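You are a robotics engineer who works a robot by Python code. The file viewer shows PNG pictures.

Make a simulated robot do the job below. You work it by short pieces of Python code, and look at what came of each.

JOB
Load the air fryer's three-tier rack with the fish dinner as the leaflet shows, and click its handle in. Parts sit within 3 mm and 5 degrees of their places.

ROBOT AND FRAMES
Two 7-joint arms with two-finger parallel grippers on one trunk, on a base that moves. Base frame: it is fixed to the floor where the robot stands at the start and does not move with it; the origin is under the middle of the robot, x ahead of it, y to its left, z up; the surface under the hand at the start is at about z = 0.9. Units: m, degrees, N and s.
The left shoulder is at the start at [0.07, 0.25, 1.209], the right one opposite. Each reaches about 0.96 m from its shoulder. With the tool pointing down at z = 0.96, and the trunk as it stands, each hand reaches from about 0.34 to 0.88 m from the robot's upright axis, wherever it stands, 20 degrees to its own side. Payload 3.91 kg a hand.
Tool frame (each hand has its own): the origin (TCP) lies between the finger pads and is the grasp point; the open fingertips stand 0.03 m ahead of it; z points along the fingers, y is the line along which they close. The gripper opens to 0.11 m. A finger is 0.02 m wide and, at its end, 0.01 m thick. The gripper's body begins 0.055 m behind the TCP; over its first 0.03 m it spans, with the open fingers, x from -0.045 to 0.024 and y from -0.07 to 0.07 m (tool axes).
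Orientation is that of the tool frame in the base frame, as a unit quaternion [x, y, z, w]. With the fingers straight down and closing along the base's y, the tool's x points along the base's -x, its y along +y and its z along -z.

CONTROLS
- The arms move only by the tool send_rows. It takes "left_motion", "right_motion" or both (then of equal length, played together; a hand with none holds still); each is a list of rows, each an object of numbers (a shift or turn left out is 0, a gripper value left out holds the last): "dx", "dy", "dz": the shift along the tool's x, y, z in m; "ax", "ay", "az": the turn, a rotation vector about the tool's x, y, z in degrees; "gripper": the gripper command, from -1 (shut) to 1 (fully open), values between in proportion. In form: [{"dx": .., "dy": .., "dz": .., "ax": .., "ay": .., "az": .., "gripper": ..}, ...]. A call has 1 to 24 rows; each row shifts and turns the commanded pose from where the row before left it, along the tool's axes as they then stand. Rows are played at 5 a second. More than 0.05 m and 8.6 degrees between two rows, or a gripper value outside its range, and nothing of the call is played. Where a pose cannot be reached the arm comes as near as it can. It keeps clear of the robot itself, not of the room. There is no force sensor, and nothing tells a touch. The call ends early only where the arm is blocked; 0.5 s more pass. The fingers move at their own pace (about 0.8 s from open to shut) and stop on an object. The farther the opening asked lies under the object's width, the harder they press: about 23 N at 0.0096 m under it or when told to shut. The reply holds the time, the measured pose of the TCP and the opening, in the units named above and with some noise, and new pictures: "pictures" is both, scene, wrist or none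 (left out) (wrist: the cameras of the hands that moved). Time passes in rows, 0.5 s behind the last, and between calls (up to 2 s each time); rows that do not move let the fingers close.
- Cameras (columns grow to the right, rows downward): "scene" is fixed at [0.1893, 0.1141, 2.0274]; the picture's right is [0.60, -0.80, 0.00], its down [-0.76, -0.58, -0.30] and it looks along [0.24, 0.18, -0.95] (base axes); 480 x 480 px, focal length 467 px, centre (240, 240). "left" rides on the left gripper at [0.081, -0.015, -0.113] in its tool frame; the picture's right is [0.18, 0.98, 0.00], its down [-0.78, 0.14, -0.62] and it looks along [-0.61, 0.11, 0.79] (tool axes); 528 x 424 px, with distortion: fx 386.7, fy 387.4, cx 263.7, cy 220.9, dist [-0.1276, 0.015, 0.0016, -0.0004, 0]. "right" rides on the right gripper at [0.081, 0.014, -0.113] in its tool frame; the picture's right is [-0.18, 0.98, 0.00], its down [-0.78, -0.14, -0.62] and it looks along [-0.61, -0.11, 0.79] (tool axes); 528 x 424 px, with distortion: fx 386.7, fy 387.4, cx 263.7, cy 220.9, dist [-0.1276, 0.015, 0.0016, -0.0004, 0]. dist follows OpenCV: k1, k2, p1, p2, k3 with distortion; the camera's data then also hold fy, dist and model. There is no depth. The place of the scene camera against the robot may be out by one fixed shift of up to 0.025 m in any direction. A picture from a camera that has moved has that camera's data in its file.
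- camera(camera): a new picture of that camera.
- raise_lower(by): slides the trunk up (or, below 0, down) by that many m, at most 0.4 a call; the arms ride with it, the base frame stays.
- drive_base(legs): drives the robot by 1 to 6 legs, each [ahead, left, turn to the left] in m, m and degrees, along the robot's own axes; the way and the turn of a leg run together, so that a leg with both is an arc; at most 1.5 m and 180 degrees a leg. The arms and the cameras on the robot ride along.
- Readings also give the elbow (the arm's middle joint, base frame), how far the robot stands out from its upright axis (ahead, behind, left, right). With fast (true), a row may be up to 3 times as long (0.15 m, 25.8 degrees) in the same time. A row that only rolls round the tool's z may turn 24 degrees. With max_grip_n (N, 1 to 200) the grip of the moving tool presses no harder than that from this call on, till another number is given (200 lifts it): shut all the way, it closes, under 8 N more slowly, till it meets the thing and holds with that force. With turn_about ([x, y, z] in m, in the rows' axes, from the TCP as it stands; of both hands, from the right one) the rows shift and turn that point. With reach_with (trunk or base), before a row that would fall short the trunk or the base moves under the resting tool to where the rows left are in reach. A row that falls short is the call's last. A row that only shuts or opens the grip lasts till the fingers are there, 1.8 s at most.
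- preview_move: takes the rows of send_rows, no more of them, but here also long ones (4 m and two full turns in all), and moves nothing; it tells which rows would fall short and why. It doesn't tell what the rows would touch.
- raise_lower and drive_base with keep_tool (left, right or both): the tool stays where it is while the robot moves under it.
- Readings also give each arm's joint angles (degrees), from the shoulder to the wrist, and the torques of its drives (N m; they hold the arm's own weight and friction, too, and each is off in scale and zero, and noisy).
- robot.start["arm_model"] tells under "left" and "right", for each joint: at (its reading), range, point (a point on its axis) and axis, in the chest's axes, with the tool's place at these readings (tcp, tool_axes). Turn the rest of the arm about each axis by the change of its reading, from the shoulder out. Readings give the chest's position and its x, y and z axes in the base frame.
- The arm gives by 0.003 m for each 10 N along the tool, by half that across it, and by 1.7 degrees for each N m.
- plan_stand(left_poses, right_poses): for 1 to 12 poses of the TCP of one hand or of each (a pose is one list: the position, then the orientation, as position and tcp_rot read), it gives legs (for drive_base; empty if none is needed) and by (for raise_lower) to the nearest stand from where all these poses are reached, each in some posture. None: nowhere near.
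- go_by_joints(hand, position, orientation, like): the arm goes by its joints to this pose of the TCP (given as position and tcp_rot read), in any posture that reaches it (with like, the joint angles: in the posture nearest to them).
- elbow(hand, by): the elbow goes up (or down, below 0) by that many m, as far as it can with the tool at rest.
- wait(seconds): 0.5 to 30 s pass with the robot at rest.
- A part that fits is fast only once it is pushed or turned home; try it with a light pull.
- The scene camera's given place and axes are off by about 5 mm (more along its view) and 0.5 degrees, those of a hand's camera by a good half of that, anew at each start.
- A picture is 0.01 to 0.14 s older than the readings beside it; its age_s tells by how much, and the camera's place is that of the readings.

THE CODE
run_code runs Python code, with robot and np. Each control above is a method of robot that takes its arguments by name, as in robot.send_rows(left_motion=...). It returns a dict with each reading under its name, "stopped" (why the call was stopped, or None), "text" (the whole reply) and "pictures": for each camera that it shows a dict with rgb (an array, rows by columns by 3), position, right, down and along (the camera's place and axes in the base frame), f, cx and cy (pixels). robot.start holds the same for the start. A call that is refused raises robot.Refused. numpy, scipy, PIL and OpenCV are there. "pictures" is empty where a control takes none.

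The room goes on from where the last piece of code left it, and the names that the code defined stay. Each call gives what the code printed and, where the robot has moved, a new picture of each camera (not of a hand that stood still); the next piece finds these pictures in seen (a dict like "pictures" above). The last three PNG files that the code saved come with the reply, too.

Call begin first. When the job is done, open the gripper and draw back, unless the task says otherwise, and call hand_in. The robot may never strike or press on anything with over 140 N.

Request:
begin()

```text
The code runs in /workdir/runs/start0.
time_s: 0.0
left_position: [0.375, 0.5639, 1.1695]
left_tcp_rot: [0.0, 1.0, -0.001, -0.001]
left_gripper_width: 0.1098
left_joint angles: [-64.7, 84.0, 91.4, 112.7, 98.3, -115.4, 18.5]
left_joint torques: [5.85, 6.05, 8.42, -0.17, -0.07, -0.13, 0.05]
left_elbow: [0.0521, 0.6484, 1.1995]
right_position: [0.567, 0.0453, 1.1722]
right_tcp_rot: [0.0, 1.0, -0.001, 0.0]
right_gripper_width: 0.1101
right_joint angles: [93.6, 8.9, -71.2, 85.4, -88.0, 109.5, -102.6]
right_joint torques: [32.57, 0.39, 9.49, 0.92, -0.35, -0.06, 0.19]
right_elbow: [0.4661, -0.2921, 1.2384]
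trunk travel left (down, up): [-0.644, 0.296]
robot x, y, heading: [-0.0024, -0.0016, 0.1]
stands out: [0.613, 0.29, 0.717, 0.365]
chest position: [0.0041, 0.0026, 1.2085]
chest axes: [[1.0, 0.0, -0.0032], [0.0, 1.0, -0.0021], [0.0032, 0.0021, 1.0]]
at 0 s; pictures: scene, right, left
```

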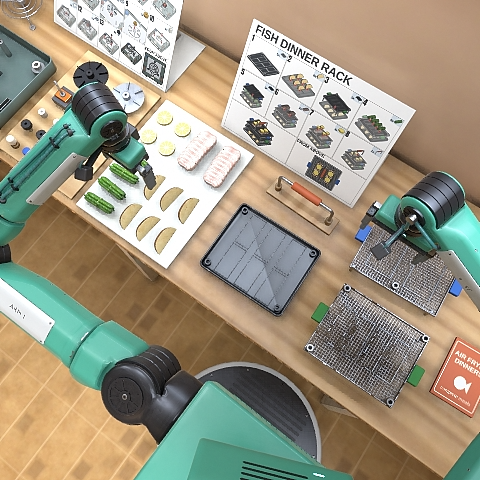

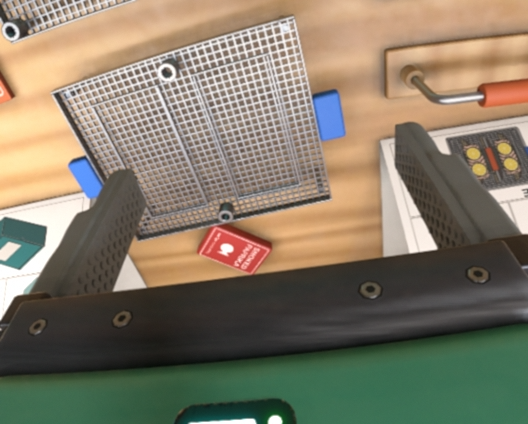

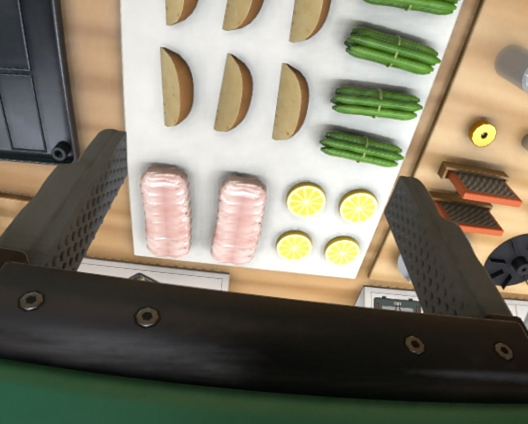

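```python
import cv2, json, time, os
from PIL import Image
print(os.getcwd())
st=robot.start
print(st.keys())
for k,v in st['pictures'].items():
    print(k,{a:(b if a!='rgb' else b.shape) for a,b in v.items()})
print(json.dumps(st['arm_model'],default=str)[:3000])
def save(img,name,scale=1,crop=None):
    if crop is not None:
        x0,y0,x1,y1=crop; img=img[y0:y1,x0:x1]
    im=Image.fromarray(np.ascontiguousarray(img))
    if scale!=1: im=im.resize((int(im.width*scale),int(im.height*scale)),Image.LANCZOS)
    im.save(name)
save(st['pictures']['scene']['rgb'],'scene0.png',2.5)
save(st['pictures']['scene']['rgb'],'leaf0.png',5,(210,10,430,220))
```

```text
/workdir/runs/start0
dict_keys(['stopped', 'text', 'time_s', 'left_position', 'left_tcp_rot', 'left_gripper_width', 'left_joint angles', 'left_joint torques', 'left_elbow', 'right_position', 'right_tcp_rot', 'right_gripper_width', 'right_joint angles', 'right_joint torques', 'right_elbow', 'trunk travel left (down, up)', 'robot x, y, heading', 'stands out', 'chest position', 'chest axes', 'pictures', 'arm_model'])
scene {'position': array([0.1893, 0.1141, 2.0274]), 'right': array([ 0.6027, -0.7979,  0.    ]), 'down': array([-0.762 , -0.5756, -0.2968]), 'along': array([ 0.2368,  0.1789, -0.9549]), 'f': 466.6, 'cx': 240.0, 'cy': 240.0, 'age_s': 0.071, 'rgb': (480, 480, 3)}
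right {'position': array([0.4862, 0.0591, 1.2848]), 'right': array([1.774e-01, 9.842e-01, 8.000e-04]), 'down': array([ 0.7767, -0.1405,  0.614 ]), 'along': array([ 0.6043, -0.1083, -0.7893]), 'f': 386.7, 'cx': 263.7, 'cy': 220.9, 'fy': 387.4, 'dist': array([-0.1276,  0.015 ,  0.0016, -0.0004,  0.    ]), 'model': 'radial', 'age_s': 0.033, 'rgb': (424, 528, 3)}
left {'position': array([0.2953, 0.5511, 1.2831]), 'right': array([-1.790e-01,  9.839e-01, -9.000e-04]), 'down': array([0.7765, 0.1419, 0.6138]), 'along': array([ 0.6041,  0.1091, -0.7894]), 'f': 386.7, 'cx': 263.7, 'cy': 220.9, 'fy': 387.4, 'dist': array([-0.1276,  0.015 ,  0.0016, -0.0004,  0.    ]), 'model': 'radial', 'age_s': 0.043, 'rgb': (424, 528, 3)}
{"left": {"at": [-64.65, 84.04, 91.44, 112.68, 98.31, -115.41, 18.54], "range": [[-66.0, 170.0], [-23.0, 147.0], [-147.0, 147.0], [2.0, 144.0], [-164.0, 164.0], [-115.0, 115.0], [-172.0, 172.0]], "point": [[0.0662, 0.1719, 0.0009], [0.0662, 0.2475, 0.0011], [0.0549, 0.3669, -0.0041], [0.0464, 0.6474, -0.007], [0.1526, 0.6324, 0.047], [0.3675, 0.5597, 0.1559], [0.3678, 0.5599, 0.1009]], "axis": [[0.0, -1.0, -0.0021], [0.431, 0.0019, -0.9023], [0.0936, -0.9947, 0.0427], [0.4534, 0.0045, -0.8913], [-0.8539, 0.2888, -0.433], [-0.3183, -0.948, -0.0045], [-0.0055, -0.0029, 1.0]], "slides": [false, false, false, false, false, false, false], "tcp": [0.3685, 0.5603, -0.0341], "tool_axes": [[-1.0, 0.0004, -0.0054], [0.0004, 1.0, 0.0029], [0.0055, 0.0029, -1.0]]}, "right": {"at": [93.57, 8.87, -71.19, 85.36, -88.02, 109.48, -102.59], "range": [[-66.0, 170.0], [-23.0, 147.0], [-147.0, 147.0], [2.0, 144.0], [-164.0, 164.0], [-115.0, 115.0], [-172.0, 172.0]], "point": [[0.0662, -0.1769, 0.0002], [0.0662, -0.2525, 0.0], [0.1845, -0.271, 0.0077], [0.463, -0.2955, 0.0324], [0.5066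, -0.1913, 0.0731], [0.5579, 0.0399, 0.158], [0.5582, 0.0401, 0.103]], "axis": [[0.0, -1.0, -0.0021], [0.0654, 0.0021, -0.9979], [0.9859, -0.1543, 0.0643], [-0.1115, -0.3205, 0.9407], [0.2038, 0.9191, 0.3373], [-0.9759, 0.2181, -0.0046], [0.0054, 0.0031, -1.0]], "slides": [false, false, false, false, false, false, false], "tcp": [0.5589, 0.0405, -0.032], "tool_axes": [[-1.0, 0.0002, -0.0054], [0.0002, 1.0, 0.0031], [0.0054, 0.0031, -1.0]]}}
at 0 s; pictures: scene0.png, leaf0.png
```

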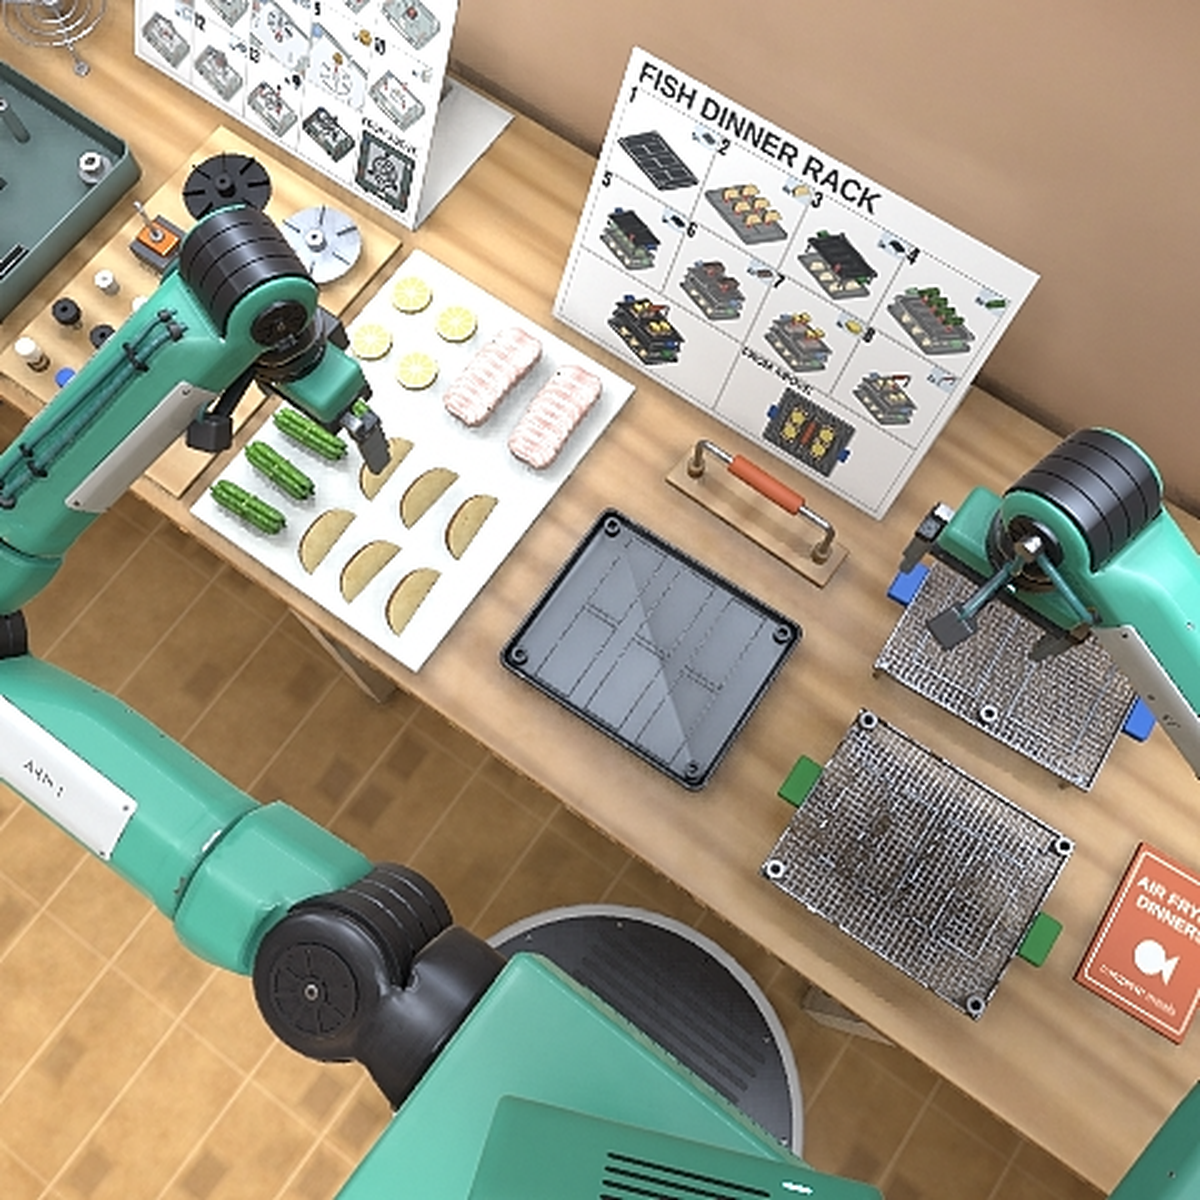

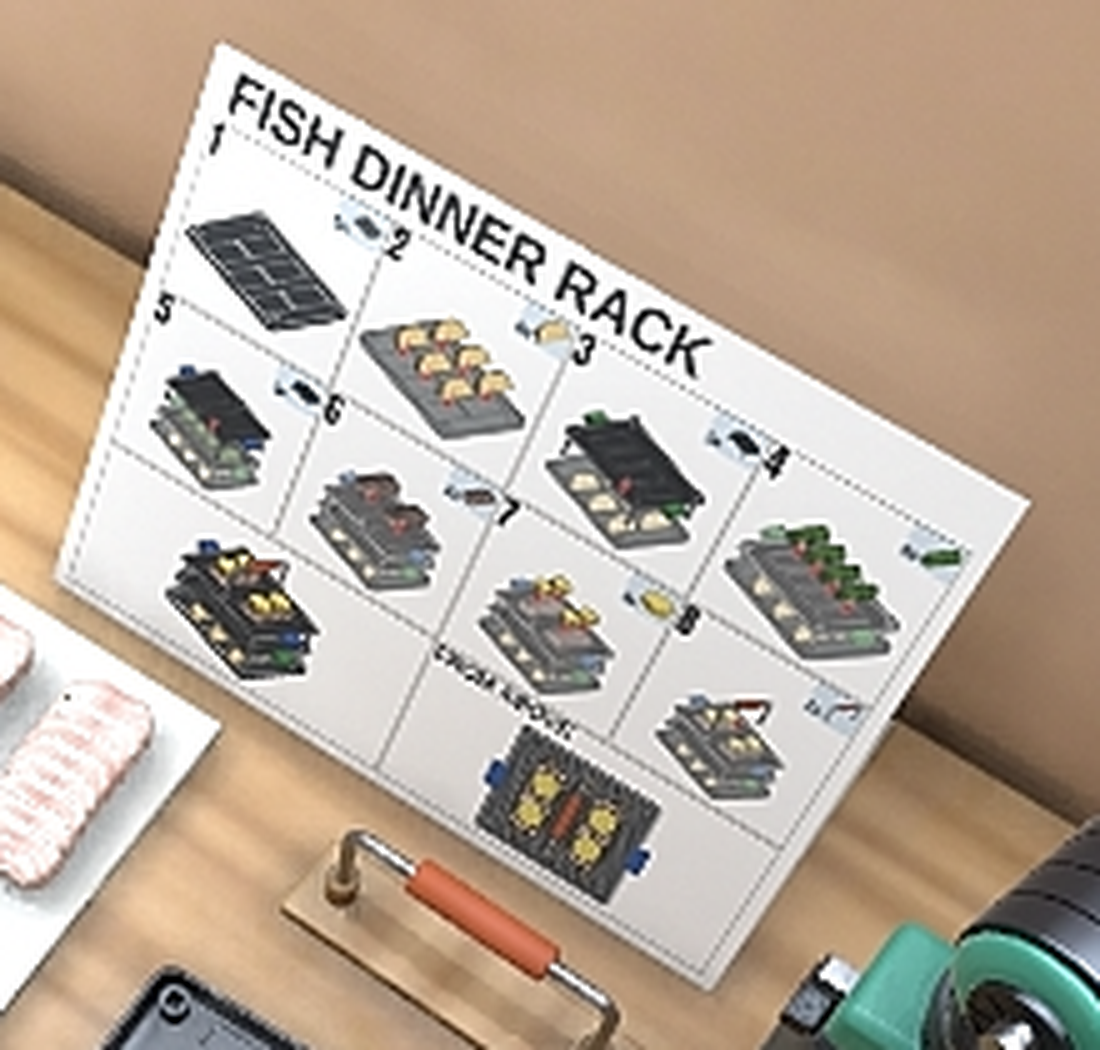

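```python
from scipy.spatial.transform import Rotation as Rot, Slerp
np.set_printoptions(precision=4,suppress=True,linewidth=150)
S={'last':st}
def ray(p,uv):
    uv=np.atleast_2d(np.array(uv,float))
    if 'dist' in p and p.get('dist') is not None:
        K=np.array([[p['f'],0,p['cx']],[0,p['fy'],p['cy']],[0,0,1]])
        n=cv2.undistortPointsIter(uv.reshape(-1,1,2),K,np.array(p['dist'],float),None,None,(3,50,1e-9)).reshape(-1,2)
    else:
        n=(uv-[p['cx'],p['cy']])/p['f']
    d=n[:,:1]*p['right']+n[:,1:]*p['down']+p['along']
    return d/np.linalg.norm(d,axis=1,keepdims=True)
def onz(p,uv,z):
    d=ray(p,uv); t=(z-p['position'][2])/d[:,2]
    return p['position']+d*t[:,None]
def proj(p,X):
    X=np.atleast_2d(X)-p['position']
    x=X@p['right']; y=X@p['down']; z=X@p['along']
    x=x/z;y=y/z
    if p.get('dist') is not None:
        k1,k2,p1,p2,k3=p['dist']; r2=x*x+y*y
        r=1+k1*r2+k2*r2**2+k3*r2**3
        x,y=x*r+2*p1*x*y+p2*(r2+2*x*x), y*r+p1*(r2+2*y*y)+2*p2*x*y
        return np.c_[p['f']*x+p['cx'],p['fy']*y+p['cy']]
    return np.c_[p['f']*x+p['cx'],p['f']*y+p['cy']]
def tri(obs):
    A=np.zeros((3,3));b=np.zeros(3)
    for p,uv in obs:
        d=ray(p,uv)[0]; M=np.eye(3)-np.outer(d,d); A+=M;b+=M@p['position']
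    X=np.linalg.solve(A,b)
    return X,[np.round(proj(p,X)[0]-uv,1) for p,uv in obs]
sc=st['pictures']['scene']
for n,uv in dict(trayTL=(610,525),trayTR=(782,635),trayBR=(692,770),trayBL=(518,655),leafBL=(555,315),leafBR=(880,518),
   gTL=(868,720),gTR=(1063,845),gBR=(975,1003),gBL=(775,870),hL=(695,470),hR=(820,558),board1=(415,250),board2=(635,388),board3=(417,670),board4=(192,510),
   blueL=(905,585),blueR=(1140,718),edge1=(400,690),edge2=(900,1050),back=(1000,400)).items():
    print(n,onz(sc,np.array(uv)/2.5,0.9)[0])
print(st['text'])
```

```text
trayTL [0.5398 0.366  0.9   ]
trayTR [0.5495 0.1575 0.9   ]
trayBR [0.385  0.1503 0.9   ]
trayBL [0.3737 0.356  0.9   ]
leafBL [0.7    0.5617 0.9   ]
leafBR [0.7144 0.1477 0.9   ]
gTL [0.529  0.0413 0.9   ]
gTR [ 0.5395 -0.1726  0.9   ]
gBR [ 0.3677 -0.1807  0.9   ]
gBL [0.3554 0.0326 0.9   ]
hL [0.6428 0.3319 0.9   ]
hR [0.6405 0.1728 0.9   ]
board1 [0.6709 0.7367 0.9   ]
board2 [0.6815 0.4389 0.9   ]
board3 [0.3012 0.4265 0.9   ]
board4 [0.2919 0.7218 0.9   ]
blueL [0.6684 0.0876 0.9   ]
blueR [ 0.6915 -0.1706  0.9   ]
edge1 [0.2754 0.4269 0.9   ]
edge2 [ 0.2925 -0.1477  0.9   ]
back [0.9053 0.1191 0.9   ]
time_s: 0.0
left_position: [0.375, 0.5639, 1.1695]
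left_tcp_rot: [0.0, 1.0, -0.001, -0.001]
left_gripper_width: 0.1098
left_joint angles: [-64.7, 84.0, 91.4, 112.7, 98.3, -115.4, 18.5]
left_joint torques: [5.85, 6.05, 8.42, -0.17, -0.07, -0.13, 0.05]
left_elbow: [0.0521, 0.6484, 1.1995]
right_position: [0.567, 0.0453, 1.1722]
right_tcp_rot: [0.0, 1.0, -0.001, 0.0]
right_gripper_width: 0.1101
right_joint angles: [93.6, 8.9, -71.2, 85.4, -88.0, 109.5, -102.6]
right_joint torques: [32.57, 0.39, 9.49, 0.92, -0.35, -0.06, 0.19]
right_elbow: [0.4661, -0.2921, 1.2384]
trunk travel left (down, up): [-0.644, 0.296]
robot x, y, heading: [-0.0024, -0.0016, 0.1]
stands out: [0.613, 0.29, 0.717, 0.365]
chest position: [0.0041, 0.0026, 1.2085]
chest axes: [[1.0, 0.0, -0.0032], [0.0, 1.0, -0.0021], [0.0032, 0.0021, 1.0]]
at 0 s; pictures: none, as the robot has not moved
```

```python
def upd(r):
    S['last']={**S['last'],**{k:v for k,v in r.items() if k!='pictures'}}
    if r.get('stopped'): print('STOPPED:',r['stopped'])
    return r
def pose(h):
    r=S['last']; return np.array(r[h+'_position'],float),Rot.from_quat(r[h+'_tcp_rot'])
RD=Rot.from_quat([0,1,0,0])
def ori(yaw=0,pitch=0,roll=0):
    # tool down, pitched forward (fingers toward heading) by pitch, then yawed about base z
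    return Rot.from_euler('z',yaw,degrees=True)*Rot.from_euler('y',-pitch,degrees=True)*Rot.from_euler('x',roll,degrees=True)*RD
def mkrows(p0,R0,p1,R1,step=0.03,astep=7,grip=None,nmin=1):
    p1=np.array(p1,float)
    rv=(R0.inv()*R1).as_rotvec(); ang=np.degrees(np.linalg.norm(rv))
    n=max(nmin,int(np.ceil(np.linalg.norm(p1-p0)/step)),int(np.ceil(ang/astep)))
    rows=[]
    for i in range(n):
        Ri=R0*Rot.from_rotvec(rv*i/n)
        d=Ri.inv().apply((p1-p0)/n); a=np.degrees(rv/n)
        row=dict(dx=float(d[0]),dy=float(d[1]),dz=float(d[2]),ax=float(a[0]),ay=float(a[1]),az=float(a[2]))
        if grip is not None: row['gripper']=float(grip)
        rows.append(row)
    return rows
def show(h):
    p,R=pose(h); r=S['last']
    e=(R*RD.inv()).as_euler('ZYX',degrees=True)
    print(h,'p',p,'yaw,pitch,roll',np.round([e[0],-e[1],e[2]],2),'w',r[h+'_gripper_width'],'q',r[h+'_joint angles'])
def preview(h,p,R,frm=None):
    p0,R0=pose(h) if frm is None else frm
    rows=mkrows(p0,R0,p,R,0.1,15)
    r=robot.preview_move(**{h+'_motion':rows}); print(r['text']); return r
# leaflet plane
BL=onz(sc,np.array((555,315))/2.5,0.9)[0];BR=onz(sc,np.array((880,518))/2.5,0.9)[0]
for z in (1.1,1.15,1.18,1.2,1.22):
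    a=onz(sc,np.array((636,47))/2.5,z)[0];b=onz(sc,np.array((1040,275))/2.5,z)[0]
    print(z,a,b,np.linalg.norm(a-b),np.linalg.norm(BL-BR))
preview('left',[0.56,0.36,1.12],ori(0,35))
preview('right',[0.56,0.2,1.12],ori(0,35))
```

```text
1.1 [0.8917 0.6006 1.1   ] [0.9085 0.1548 1.1   ] 0.44613020528079006 0.4142310382350215
1.15 [0.8538 0.5744 1.15  ] [0.8698 0.1526 1.15  ] 0.4220774661563136 0.4142310382350215
1.18 [0.8311 0.5587 1.18  ] [0.8465 0.1513 1.18  ] 0.4076458226816277 0.4142310382350215
1.2 [0.8159 0.5482 1.2   ] [0.831  0.1504 1.2   ] 0.39802472703183717 0.4142310382350215
1.22 [0.8008 0.5377 1.22  ] [0.8155 0.1496 1.22  ] 0.3884036313820464 0.4142310382350215
every row is in reach
every row is in reach
at 0 s; pictures: scene
```

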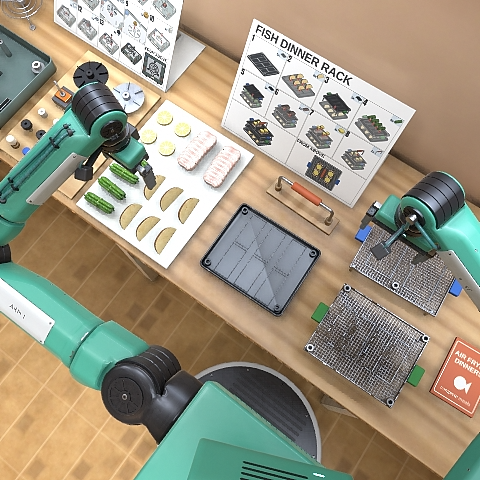

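```python
def send(h,rows,**kw):
    r=None
    for i in range(0,len(rows),24):
        r=upd(robot.send_rows(**{h+'_motion':rows[i:i+24]},**kw))
        if r.get('stopped'): break
    return r
def go(h,p,R=None,step=0.03,astep=7,grip=None,**kw):
    p0,R0=pose(h)
    if R is None: R=R0
    return send(h,mkrows(p0,R0,p,R,step,astep,grip),**kw)
PICS={}
def snap(cam,name=None):
    r=upd(robot.camera(camera=cam)); p=r['pictures'][cam]
    if name: PICS[name]=p
    return p
def up(p,name,scale=2,crop=None):
    img=p['rgb']
    if crop is not None:
        x0,y0,x1,y1=crop; img=img[y0:y1,x0:x1]
    save(img[::-1,::-1],name,scale)
r=go('left',[0.63,0.37,1.14],ori(0,36))
print(r['text']); show('left')
p=snap('left','leaf1'); up(p,'a.png',2.5,(0,0,528,300))
```

```text
time_s: 3.4
left_position: [0.6304, 0.3688, 1.1437]
left_tcp_rot: [0.0, 0.951, -0.001, 0.309]
left_gripper_width: 0.1098
left_joint angles: [-49.3, 117.0, 53.6, 111.6, 78.9, -59.3, 51.0]
left_joint torques: [14.64, 6.6, 9.64, -1.62, -0.43, 0.23, 0.08]
left_elbow: [0.2255, 0.5968, 1.328]
right_position: [0.5666, 0.0453, 1.1723]
right_tcp_rot: [0.0, 1.0, -0.001, 0.0]
right_gripper_width: 0.1101
right_joint angles: [93.1, 8.7, -70.7, 85.5, -88.4, 110.0, -102.4]
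right_joint torques: [32.91, 0.93, 8.9, 0.74, -0.42, -0.11, 0.14]
right_elbow: [0.4684, -0.2918, 1.2371]
left joints allow a turn about the tool's z of: [220.0, -120.0]
trunk travel left (down, up): [-0.644, 0.296]
robot x, y, heading: [-0.0024, -0.0016, 0.1]
stands out: [0.656, 0.29, 0.685, 0.365]
chest position: [0.0051, 0.0028, 1.2098]
chest axes: [[1.0, -0.0001, -0.0038], [0.0001, 1.0, -0.0016], [0.0038, 0.0016, 1.0]]
left p [0.6304 0.3688 1.1437] yaw,pitch,roll [ 0.04 36.   -0.13] w 0.1098 q [-49.3, 117.0, 53.6, 111.6, 78.9, -59.3, 51.0]
at 3 s; pictures: scene, left, a.png
```

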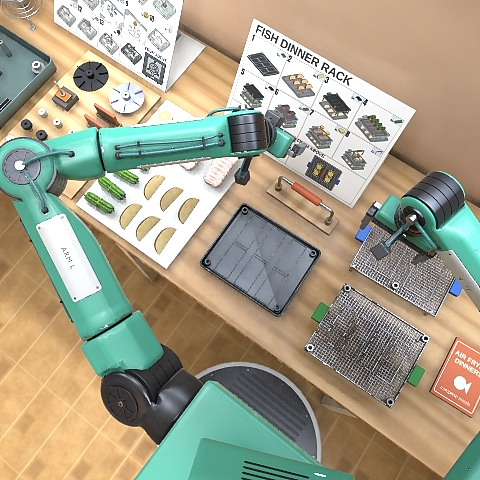

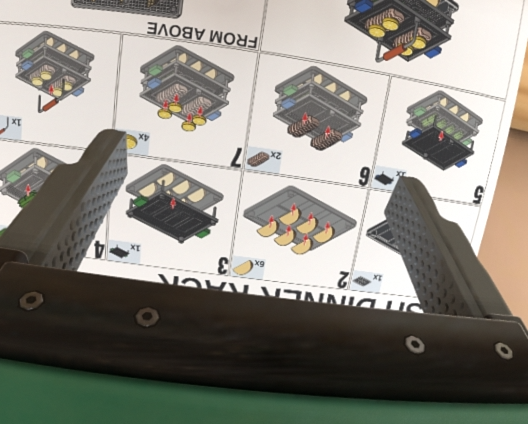

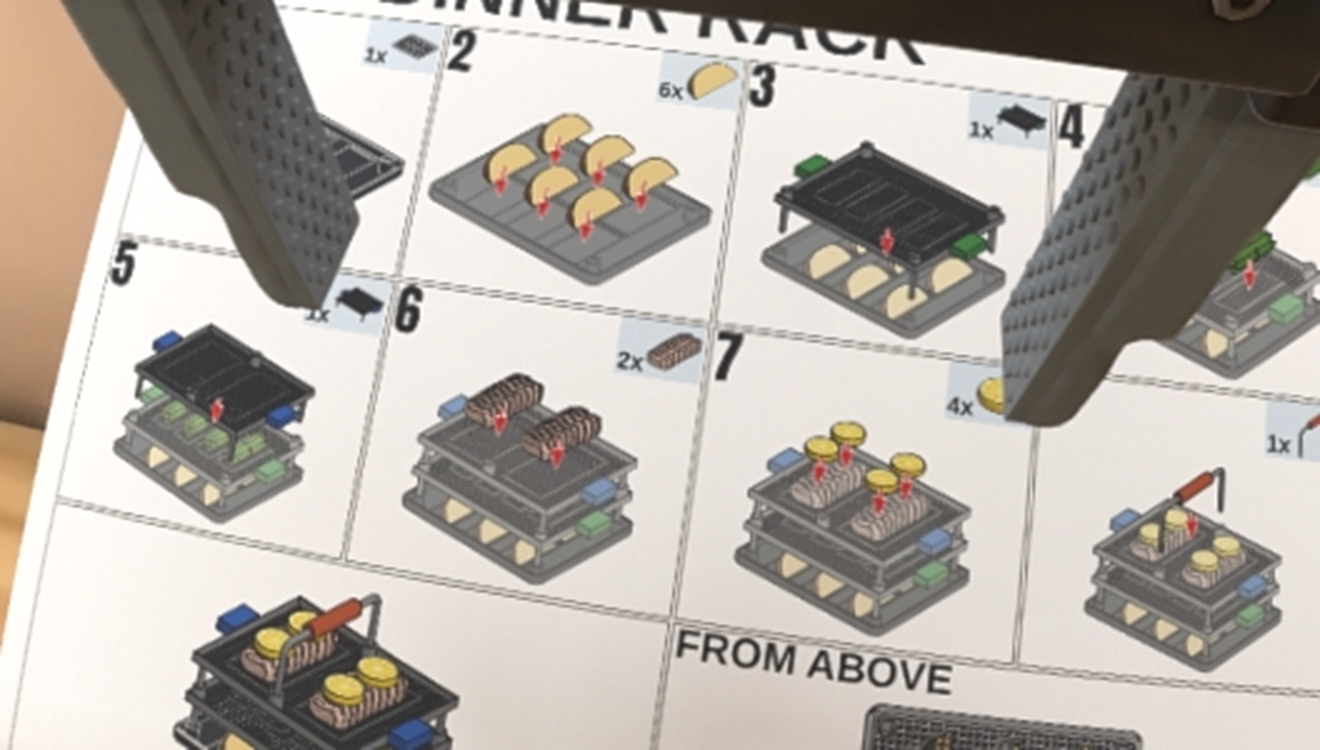

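```python
CAM={}
for h in ('left','right'):
    q=st['pictures'][h]; p0=np.array(st[h+'_position']);R0=Rot.from_quat(st[h+'_tcp_rot'])
    CAM[h]=dict(position=R0.inv().apply(q['position']-p0),right=R0.inv().apply(q['right']),down=R0.inv().apply(q['down']),along=R0.inv().apply(q['along']),
               **{k:q[k] for k in ('f','fy','cx','cy','dist')})
    print(h,CAM[h])
def tcp_for_view(h,X,R,dist,uv=(264,110)):
    d=ray(CAM[h],uv)[0]
    return np.array(X)-R.apply(CAM[h]['position']+d*dist)
TL=onz(sc,np.array((636,47))/2.5,1.167)[0]
LO=BL; LU=(BR-BL)/np.linalg.norm(BR-BL); LV=(TL-BL); LV-=LU*(LV@LU); LH=np.linalg.norm(LV); LV/=LH; LN=np.cross(LU,LV); print(LO,LU,LV,LN,LH)
def rectify(p,O,U,V,u0,u1,v0,v1,res):
    us=np.arange(u0,u1,res); vs=np.arange(v1,v0,-res)
    uu,vv=np.meshgrid(us,vs)
    X=O+uu.reshape(-1,1)*U+vv.reshape(-1,1)*V
    m=proj(p,X).reshape(len(vs),len(us),2).astype(np.float32)
    return cv2.remap(p['rgb'],m[...,0],m[...,1],cv2.INTER_CUBIC)
a=rectify(PICS['leaf1'],LO,LU,LV,-0.02,0.44,-0.02,0.32,0.0005);b=rectify(sc,LO,LU,LV,-0.02,0.44,-0.02,0.32,0.0005)
save(np.vstack([a,b]),'a.png')
```

```text
left {'position': array([ 0.0799, -0.013 , -0.1134]), 'right': array([ 0.179 ,  0.9839, -0.0007]), 'down': array([-0.7753,  0.1407, -0.6156]), 'along': array([-0.6057,  0.1107,  0.788 ]), 'f': 386.7, 'fy': 387.4, 'cx': 263.7, 'cy': 220.9, 'dist': array([-0.1276,  0.015 ,  0.0016, -0.0004,  0.    ])}
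right {'position': array([ 0.0808,  0.0136, -0.1126]), 'right': array([-0.1774,  0.9842, -0.0028]), 'down': array([-0.7767, -0.1417, -0.6137]), 'along': array([-0.6043, -0.1067,  0.7895]), 'f': 386.7, 'fy': 387.4, 'cx': 263.7, 'cy': 220.9, 'dist': array([-0.1276,  0.015 ,  0.0016, -0.0004,  0.    ])}
[0.7    0.5617 0.9   ] [ 0.0347 -0.9994  0.    ] [0.4666 0.0162 0.8843] [-0.8838 -0.0307  0.4669] 0.30192768015811045
at 3 s; pictures: a.png
```

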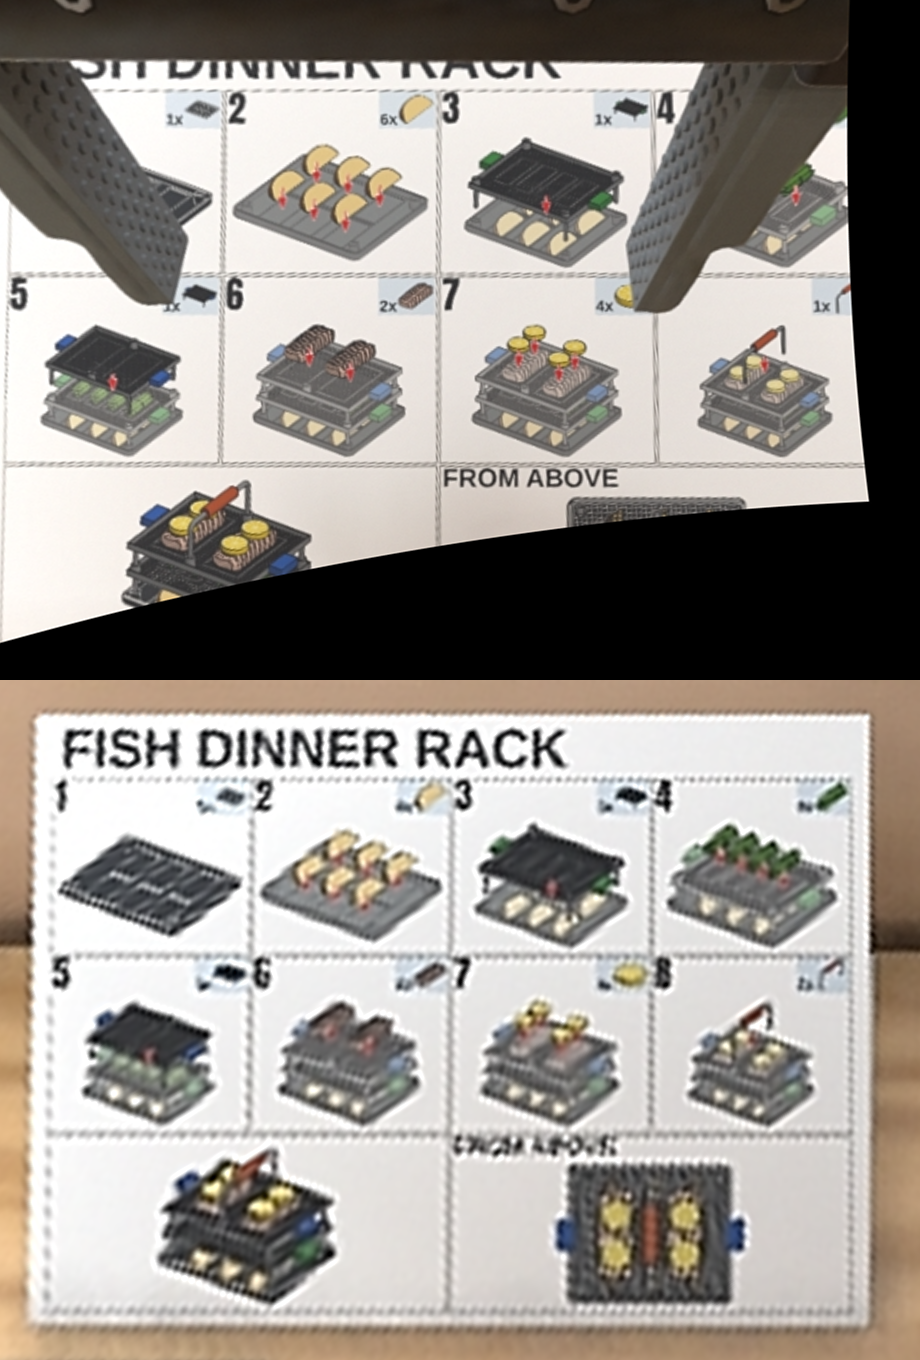

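```python
def lp(u,v): return LO+LU*u+LV*v
R=ori(0,38)
for i,(u,v) in enumerate([(0.10,0.23),(0.31,0.23)]):
    t=tcp_for_view('left',lp(u,v),R,0.26,(264,110)); print(t,(t-LO)@LN)
    go('left',t,R); show('left')
    p=snap('left',f'leaf{i+2}'); up(p,f'a{i}.png',2.5,(0,0,528,300))
```

```text
[0.7201 0.4608 1.1948] 0.12301819343254859
left p [0.7191 0.4624 1.1946] yaw,pitch,roll [-0.37 37.7   0.37] w 0.1098 q [-49.7, 121.5, 52.8, 87.5, 93.1, -54.9, 27.3]
[0.7274 0.251  1.1948] 0.12301819343254856
left p [0.7307 0.251  1.1952] yaw,pitch,roll [-0.04 37.92 -0.23] w 0.1098 q [-50.8, 141.7, 53.5, 93.9, 88.2, -54.0, 55.8]
at 7 s; pictures: scene, left, a0.png, a1.png
```

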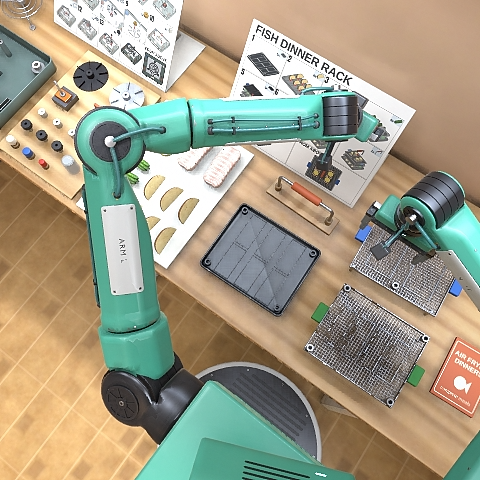

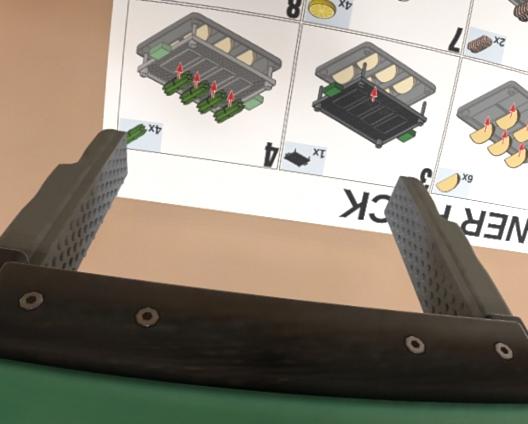

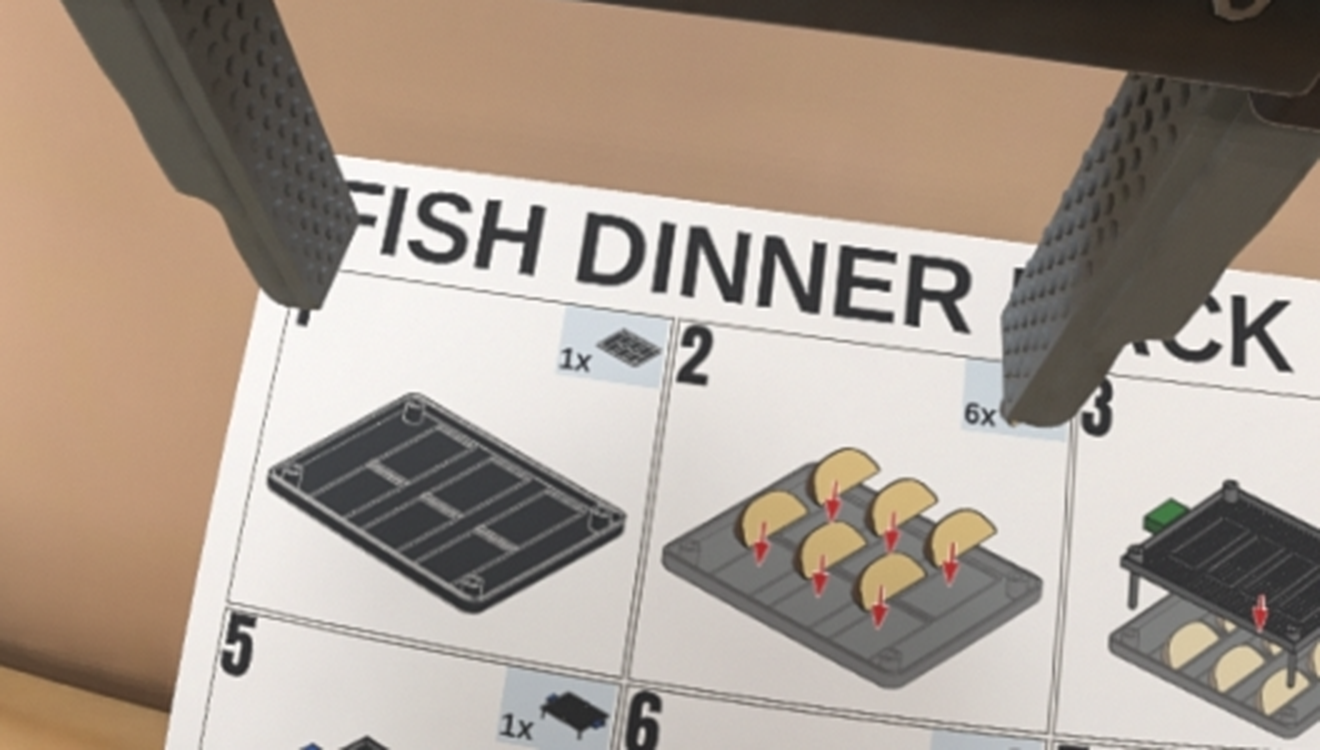

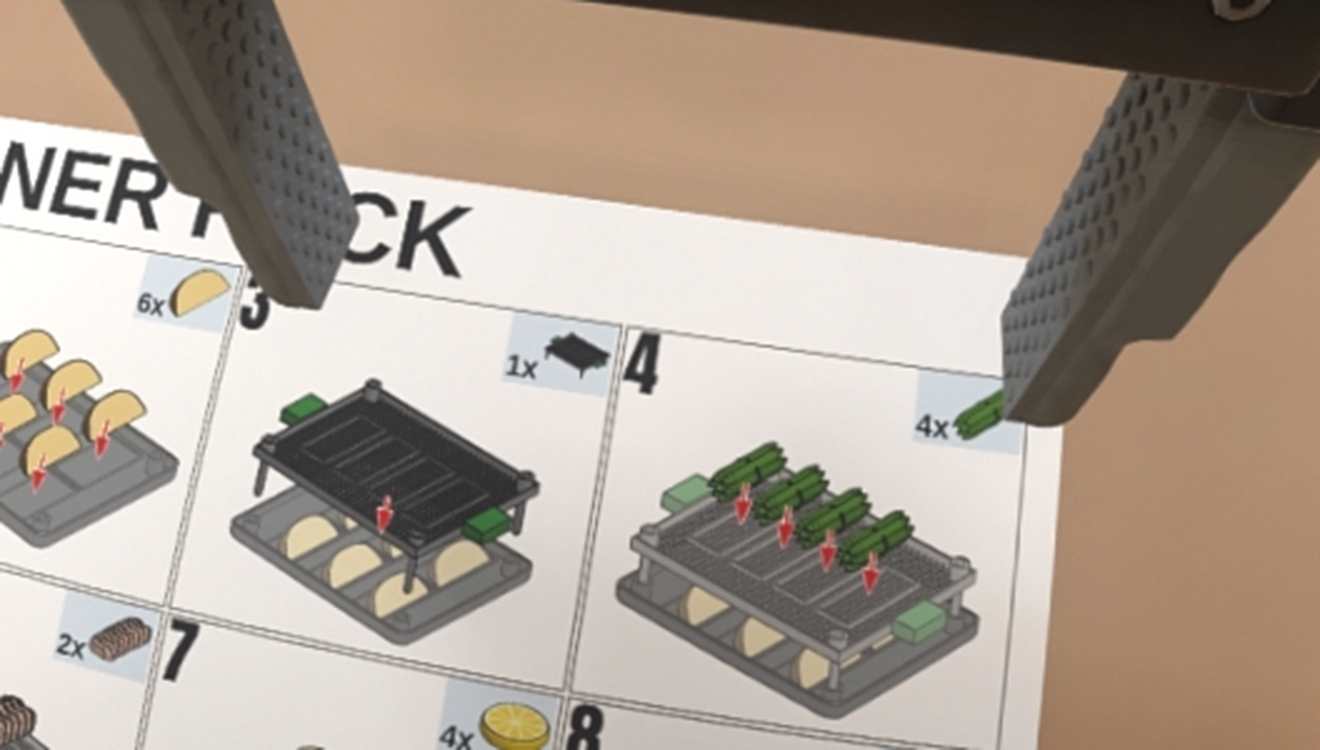

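```python
sift=cv2.SIFT_create(contrastThreshold=0.02)
def feats(p,mask=None,sc_=2):
    g=cv2.cvtColor(p['rgb'],cv2.COLOR_RGB2GRAY); g=cv2.resize(g,None,fx=sc_,fy=sc_,interpolation=cv2.INTER_CUBIC)
    m=None if mask is None else cv2.resize(mask,None,fx=sc_,fy=sc_,interpolation=cv2.INTER_NEAREST)
    k,d=sift.detectAndCompute(g,m)
    return (np.array([x.pt for x in k])+0.5)/sc_-0.5,d
def match(f1,f2,ratio=0.7):
    m=cv2.BFMatcher().knnMatch(f1[1],f2[1],k=2)
    g=[a for a,b in m if a.distance<ratio*b.distance]
    return np.array([f1[0][a.queryIdx] for a in g]),np.array([f2[0][a.trainIdx] for a in g])
pts=[]
for a,b in (('leaf1','leaf2'),('leaf1','leaf3'),('leaf2','leaf3')):
    u1,u2=match(feats(PICS[a]),feats(PICS[b]))
    es=[]
    for x,y in zip(u1,u2):
        if np.linalg.norm(x-y)<5: continue
        X,e=tri([(PICS[a],x),(PICS[b],y)])
        if np.abs(e).max()<4 and abs((X-LO)@LN)<0.05: pts.append(X);es.append(np.r_[e[0],(X-LO)@LN])
    print(a,b,len(es),np.median(es,axis=0))
pts=np.array(pts)
A=np.c_[np.ones(len(pts)),(pts-LO)@LU,(pts-LO)@LV]; y=(pts-LO)@LN
for it in range(3):
    c=np.linalg.lstsq(A,y,rcond=None)[0]; e=y-A@c; k=np.abs(e)<2.5*e.std(); A=A[k];y=y[k]
print(c,e.std())
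```

```text
leaf1 leaf2 169 [ 0.8    -0.7     0.0229]
leaf1 leaf3 187 [-0.1    -0.2     0.0233]
leaf2 leaf3 154 [0.     0.7    0.0215]
[ 0.0324 -0.0024 -0.0427] 0.0008544300792176072
at 7 s; pictures: none, as the robot has not moved
```

```python
LO2=LO+LN*c[0]; LU2=LU+LN*c[1]; LV2=LV+LN*c[2]; LU2/=np.linalg.norm(LU2); LV2/=np.linalg.norm(LV2); LN2=np.cross(LU2,LV2)
a=rectify(PICS['leaf1'],LO2,LU2,LV2,-0.02,0.44,-0.02,0.32,0.0005)
save(a,'a.png')
def lp(u,v): return LO2+LU2*u+LV2*v
def clear(t,R):
    P=np.array([[x,y,z] for x in (-.01,.01) for y in (-.07,.07) for z in (.03,)]+[[x,y,z] for x in (-.05,.03) for y in (-.08,.08) for z in (-.055,-0.1)])
    W=t+R.apply(P); return ((W-LO2)@LN2).min(), W[:,2].min()
R=ori(0,30)
for i,(u,v) in enumerate([(0.355,0.225),(0.15,0.225)]):
    t=tcp_for_view('left',lp(u,v),R,0.18,(264,100)); print(t,clear(t,R))
    assert clear(t,R)[0]>0.03
    go('left',t,R); show('left')
    p=snap('left',f'leaf{i+4}'); save(rectify(p,LO2,LU2,LV2,u-0.065,u+0.065,v-0.055,v+0.055,0.00012),f'a{i}.png')
```

```text
[0.7859 0.2114 1.166 ] (np.float64(0.00567773109876081), np.float64(1.134971197800674))
Traceback (most recent call last):
  File "code8", line 12, in <module>
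    assert clear(t,R)[0]>0.03
           ^^^^^^^^^^^^^^^^^^
AssertionError
at 7 s; pictures: a.png
```

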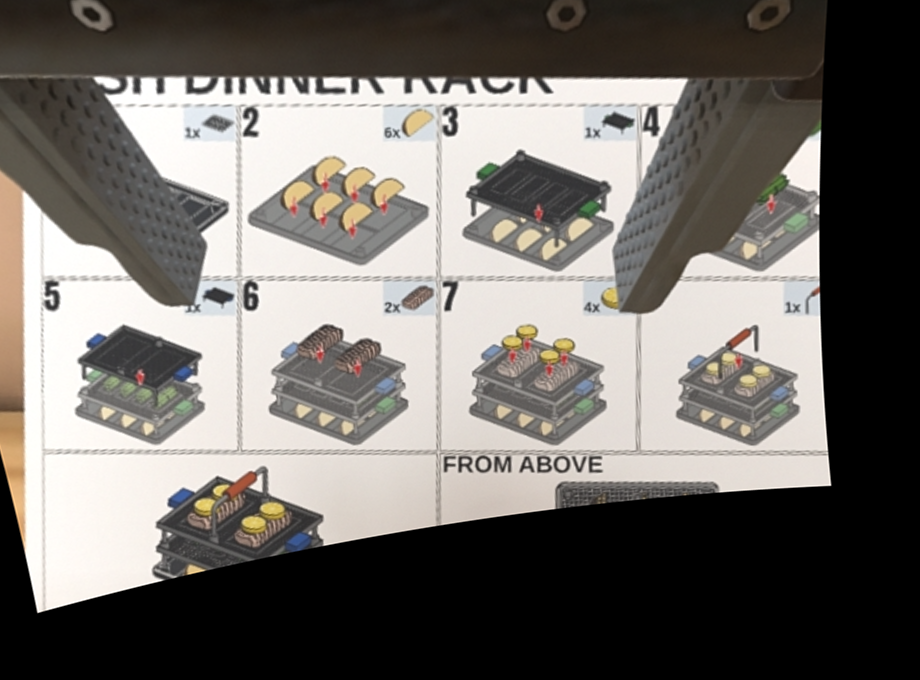

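```python
def viewleaf(u,v,name,pitch=40,mc=0.03,uvp=(264,100),w=0.06,hh=0.05):
    R=ori(0,pitch)
    for d in np.arange(0.17,0.3,0.005):
        t=tcp_for_view('left',lp(u,v),R,d,uvp)
        if clear(t,R)[0]>mc: break
    print(d,t,clear(t,R))
    go('left',t,R); show('left')
    p=snap('left',name); save(rectify(p,LO2,LU2,LV2,u-w,u+w,v-hh,v+hh,0.00011),name+'.png')
viewleaf(0.35,0.222,'p4'); viewleaf(0.15,0.222,'p2'); viewleaf(0.15,0.136,'p6')
```

```text
0.20000000000000004 [0.7572 0.2151 1.1704] (np.float64(0.03195823885407374), np.float64(1.1409643409910664))
left p [0.7554 0.2158 1.1691] yaw,pitch,roll [ 0.62 40.35 -0.35] w 0.1098 q [-55.6, 146.3, 54.6, 91.2, 82.4, -51.5, 62.2]
0.20000000000000004 [0.7498 0.4149 1.1706] (np.float64(0.031958238854073784), np.float64(1.1411838389027715))
left p [0.7496 0.4136 1.17  ] yaw,pitch,roll [ 0.04 40.24  0.23] w 0.1098 q [-51.8, 128.4, 48.9, 87.3, 90.2, -47.1, 36.2]
0.20000000000000004 [0.7065 0.4134 1.0963] (np.float64(0.03195823885407375), np.float64(1.0669130029781955))
left p [0.7075 0.4146 1.0973] yaw,pitch,roll [-0.09 39.88 -0.09] w 0.1098 q [-51.8, 123.4, 42.4, 97.8, 79.7, -41.5, 46.0]
at 11 s; pictures: scene, left, p4.png, p2.png, p6.png
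```

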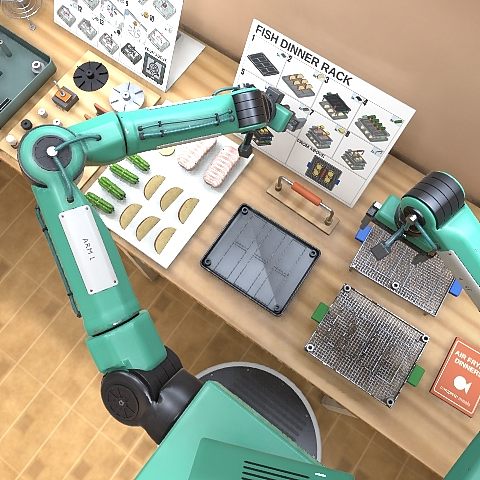

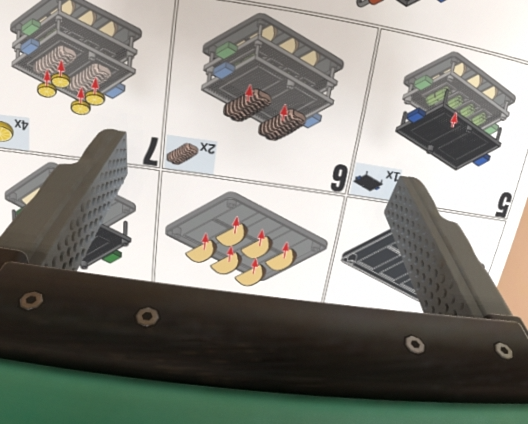

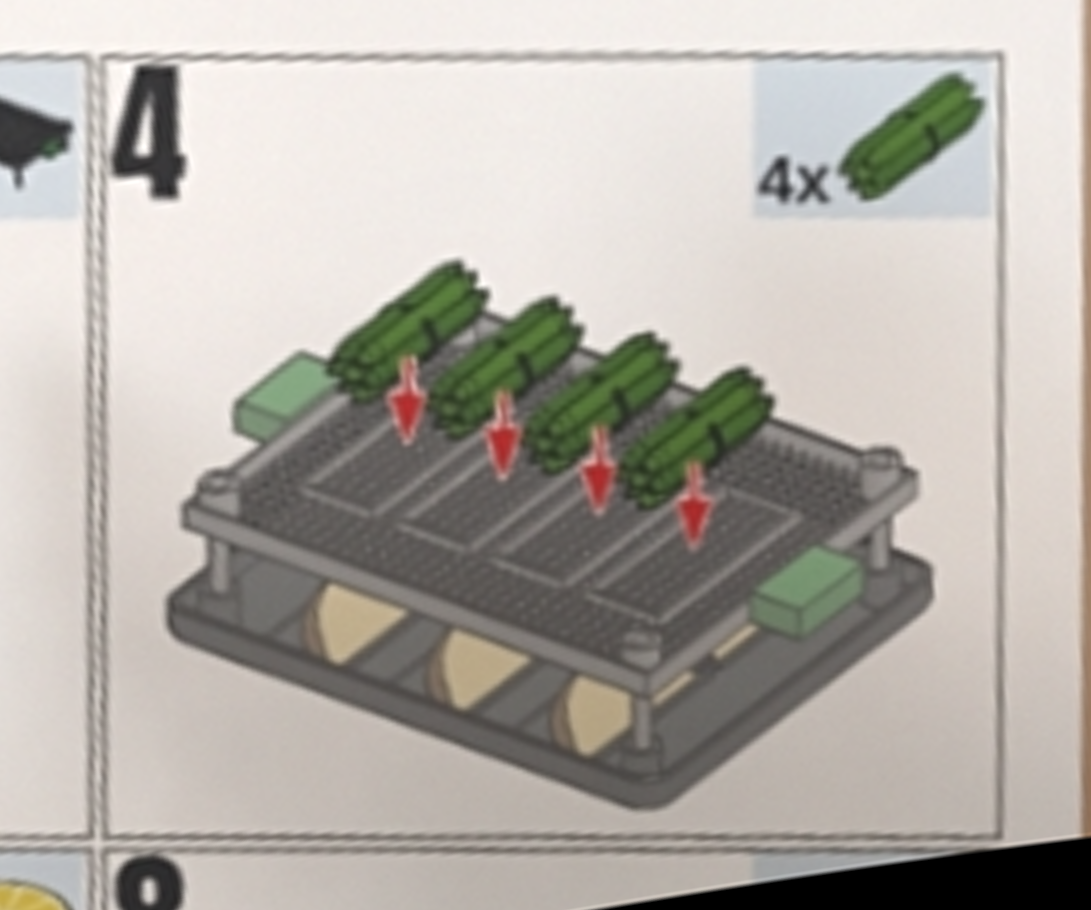

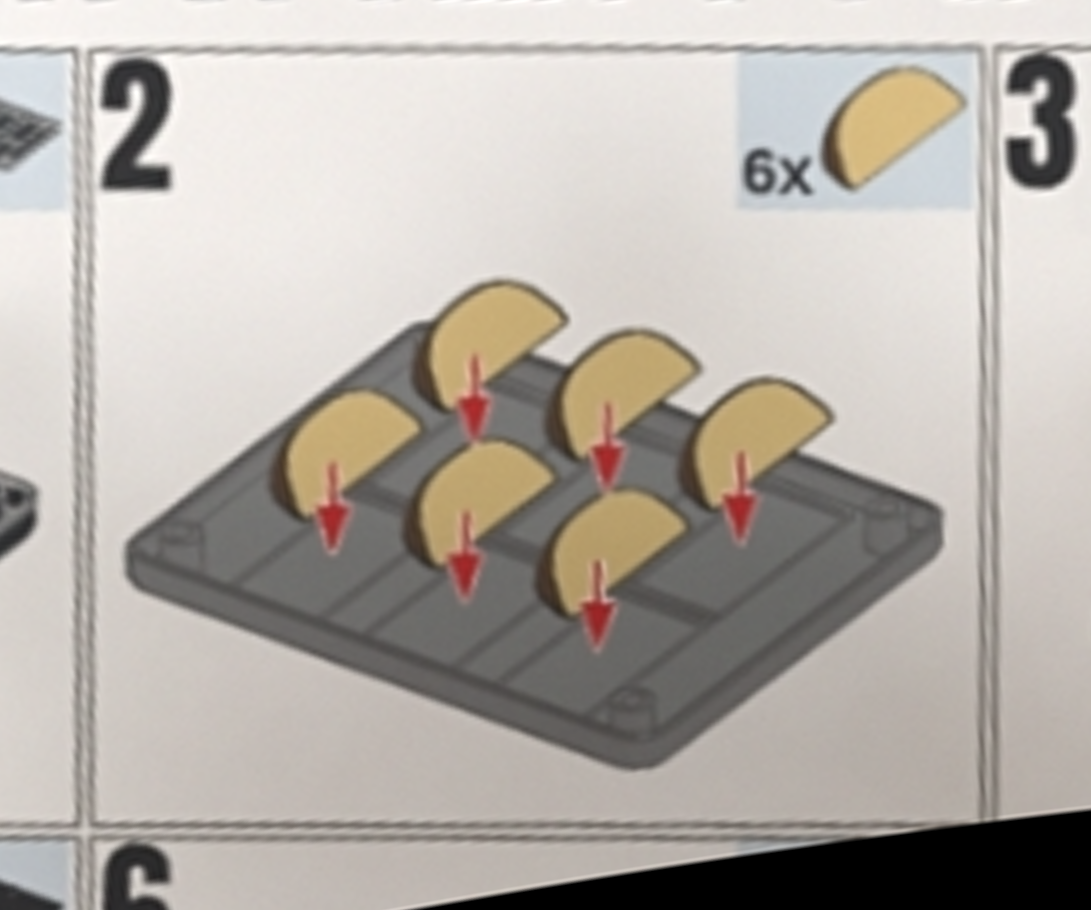

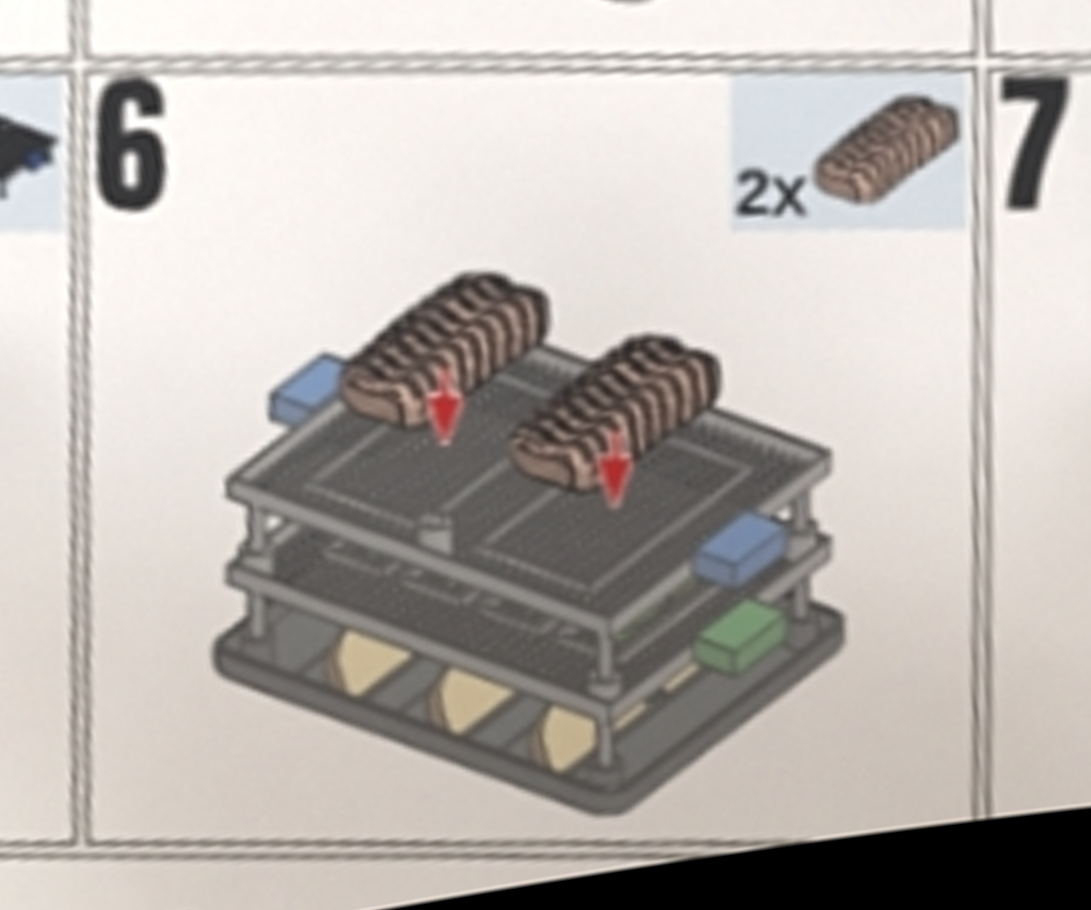

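```python
viewleaf(0.25,0.136,'p7'); viewleaf(0.35,0.136,'p8')
R=ori(0,22)
t=tcp_for_view('left',lp(0.30,0.05),R,0.225,(264,70)); print(t,clear(t,R))
```

```text
0.20000000000000004 [0.7102 0.3135 1.0962] (np.float64(0.031958238854073846), np.float64(1.066803254022343))
left p [0.7091 0.3132 1.0992] yaw,pitch,roll [-0.24 40.24  0.33] w 0.1098 q [-53.0, 133.8, 44.0, 102.0, 73.4, -43.7, 63.7]
0.20000000000000004 [0.7139 0.2136 1.0961] (np.float64(0.03195823885407383), np.float64(1.0666935050664905))
left p [0.7124 0.2115 1.0937] yaw,pitch,roll [ 0.05 39.73 -0.14] w 0.1098 q [-56.1, 145.2, 47.9, 101.5, 72.0, -47.0, 75.8]
[0.6858 0.2632 1.0597] (np.float64(0.0380153540281393), np.float64(1.0281822713968811))
at 14 s; pictures: scene, left, p7.png, p8.png
```

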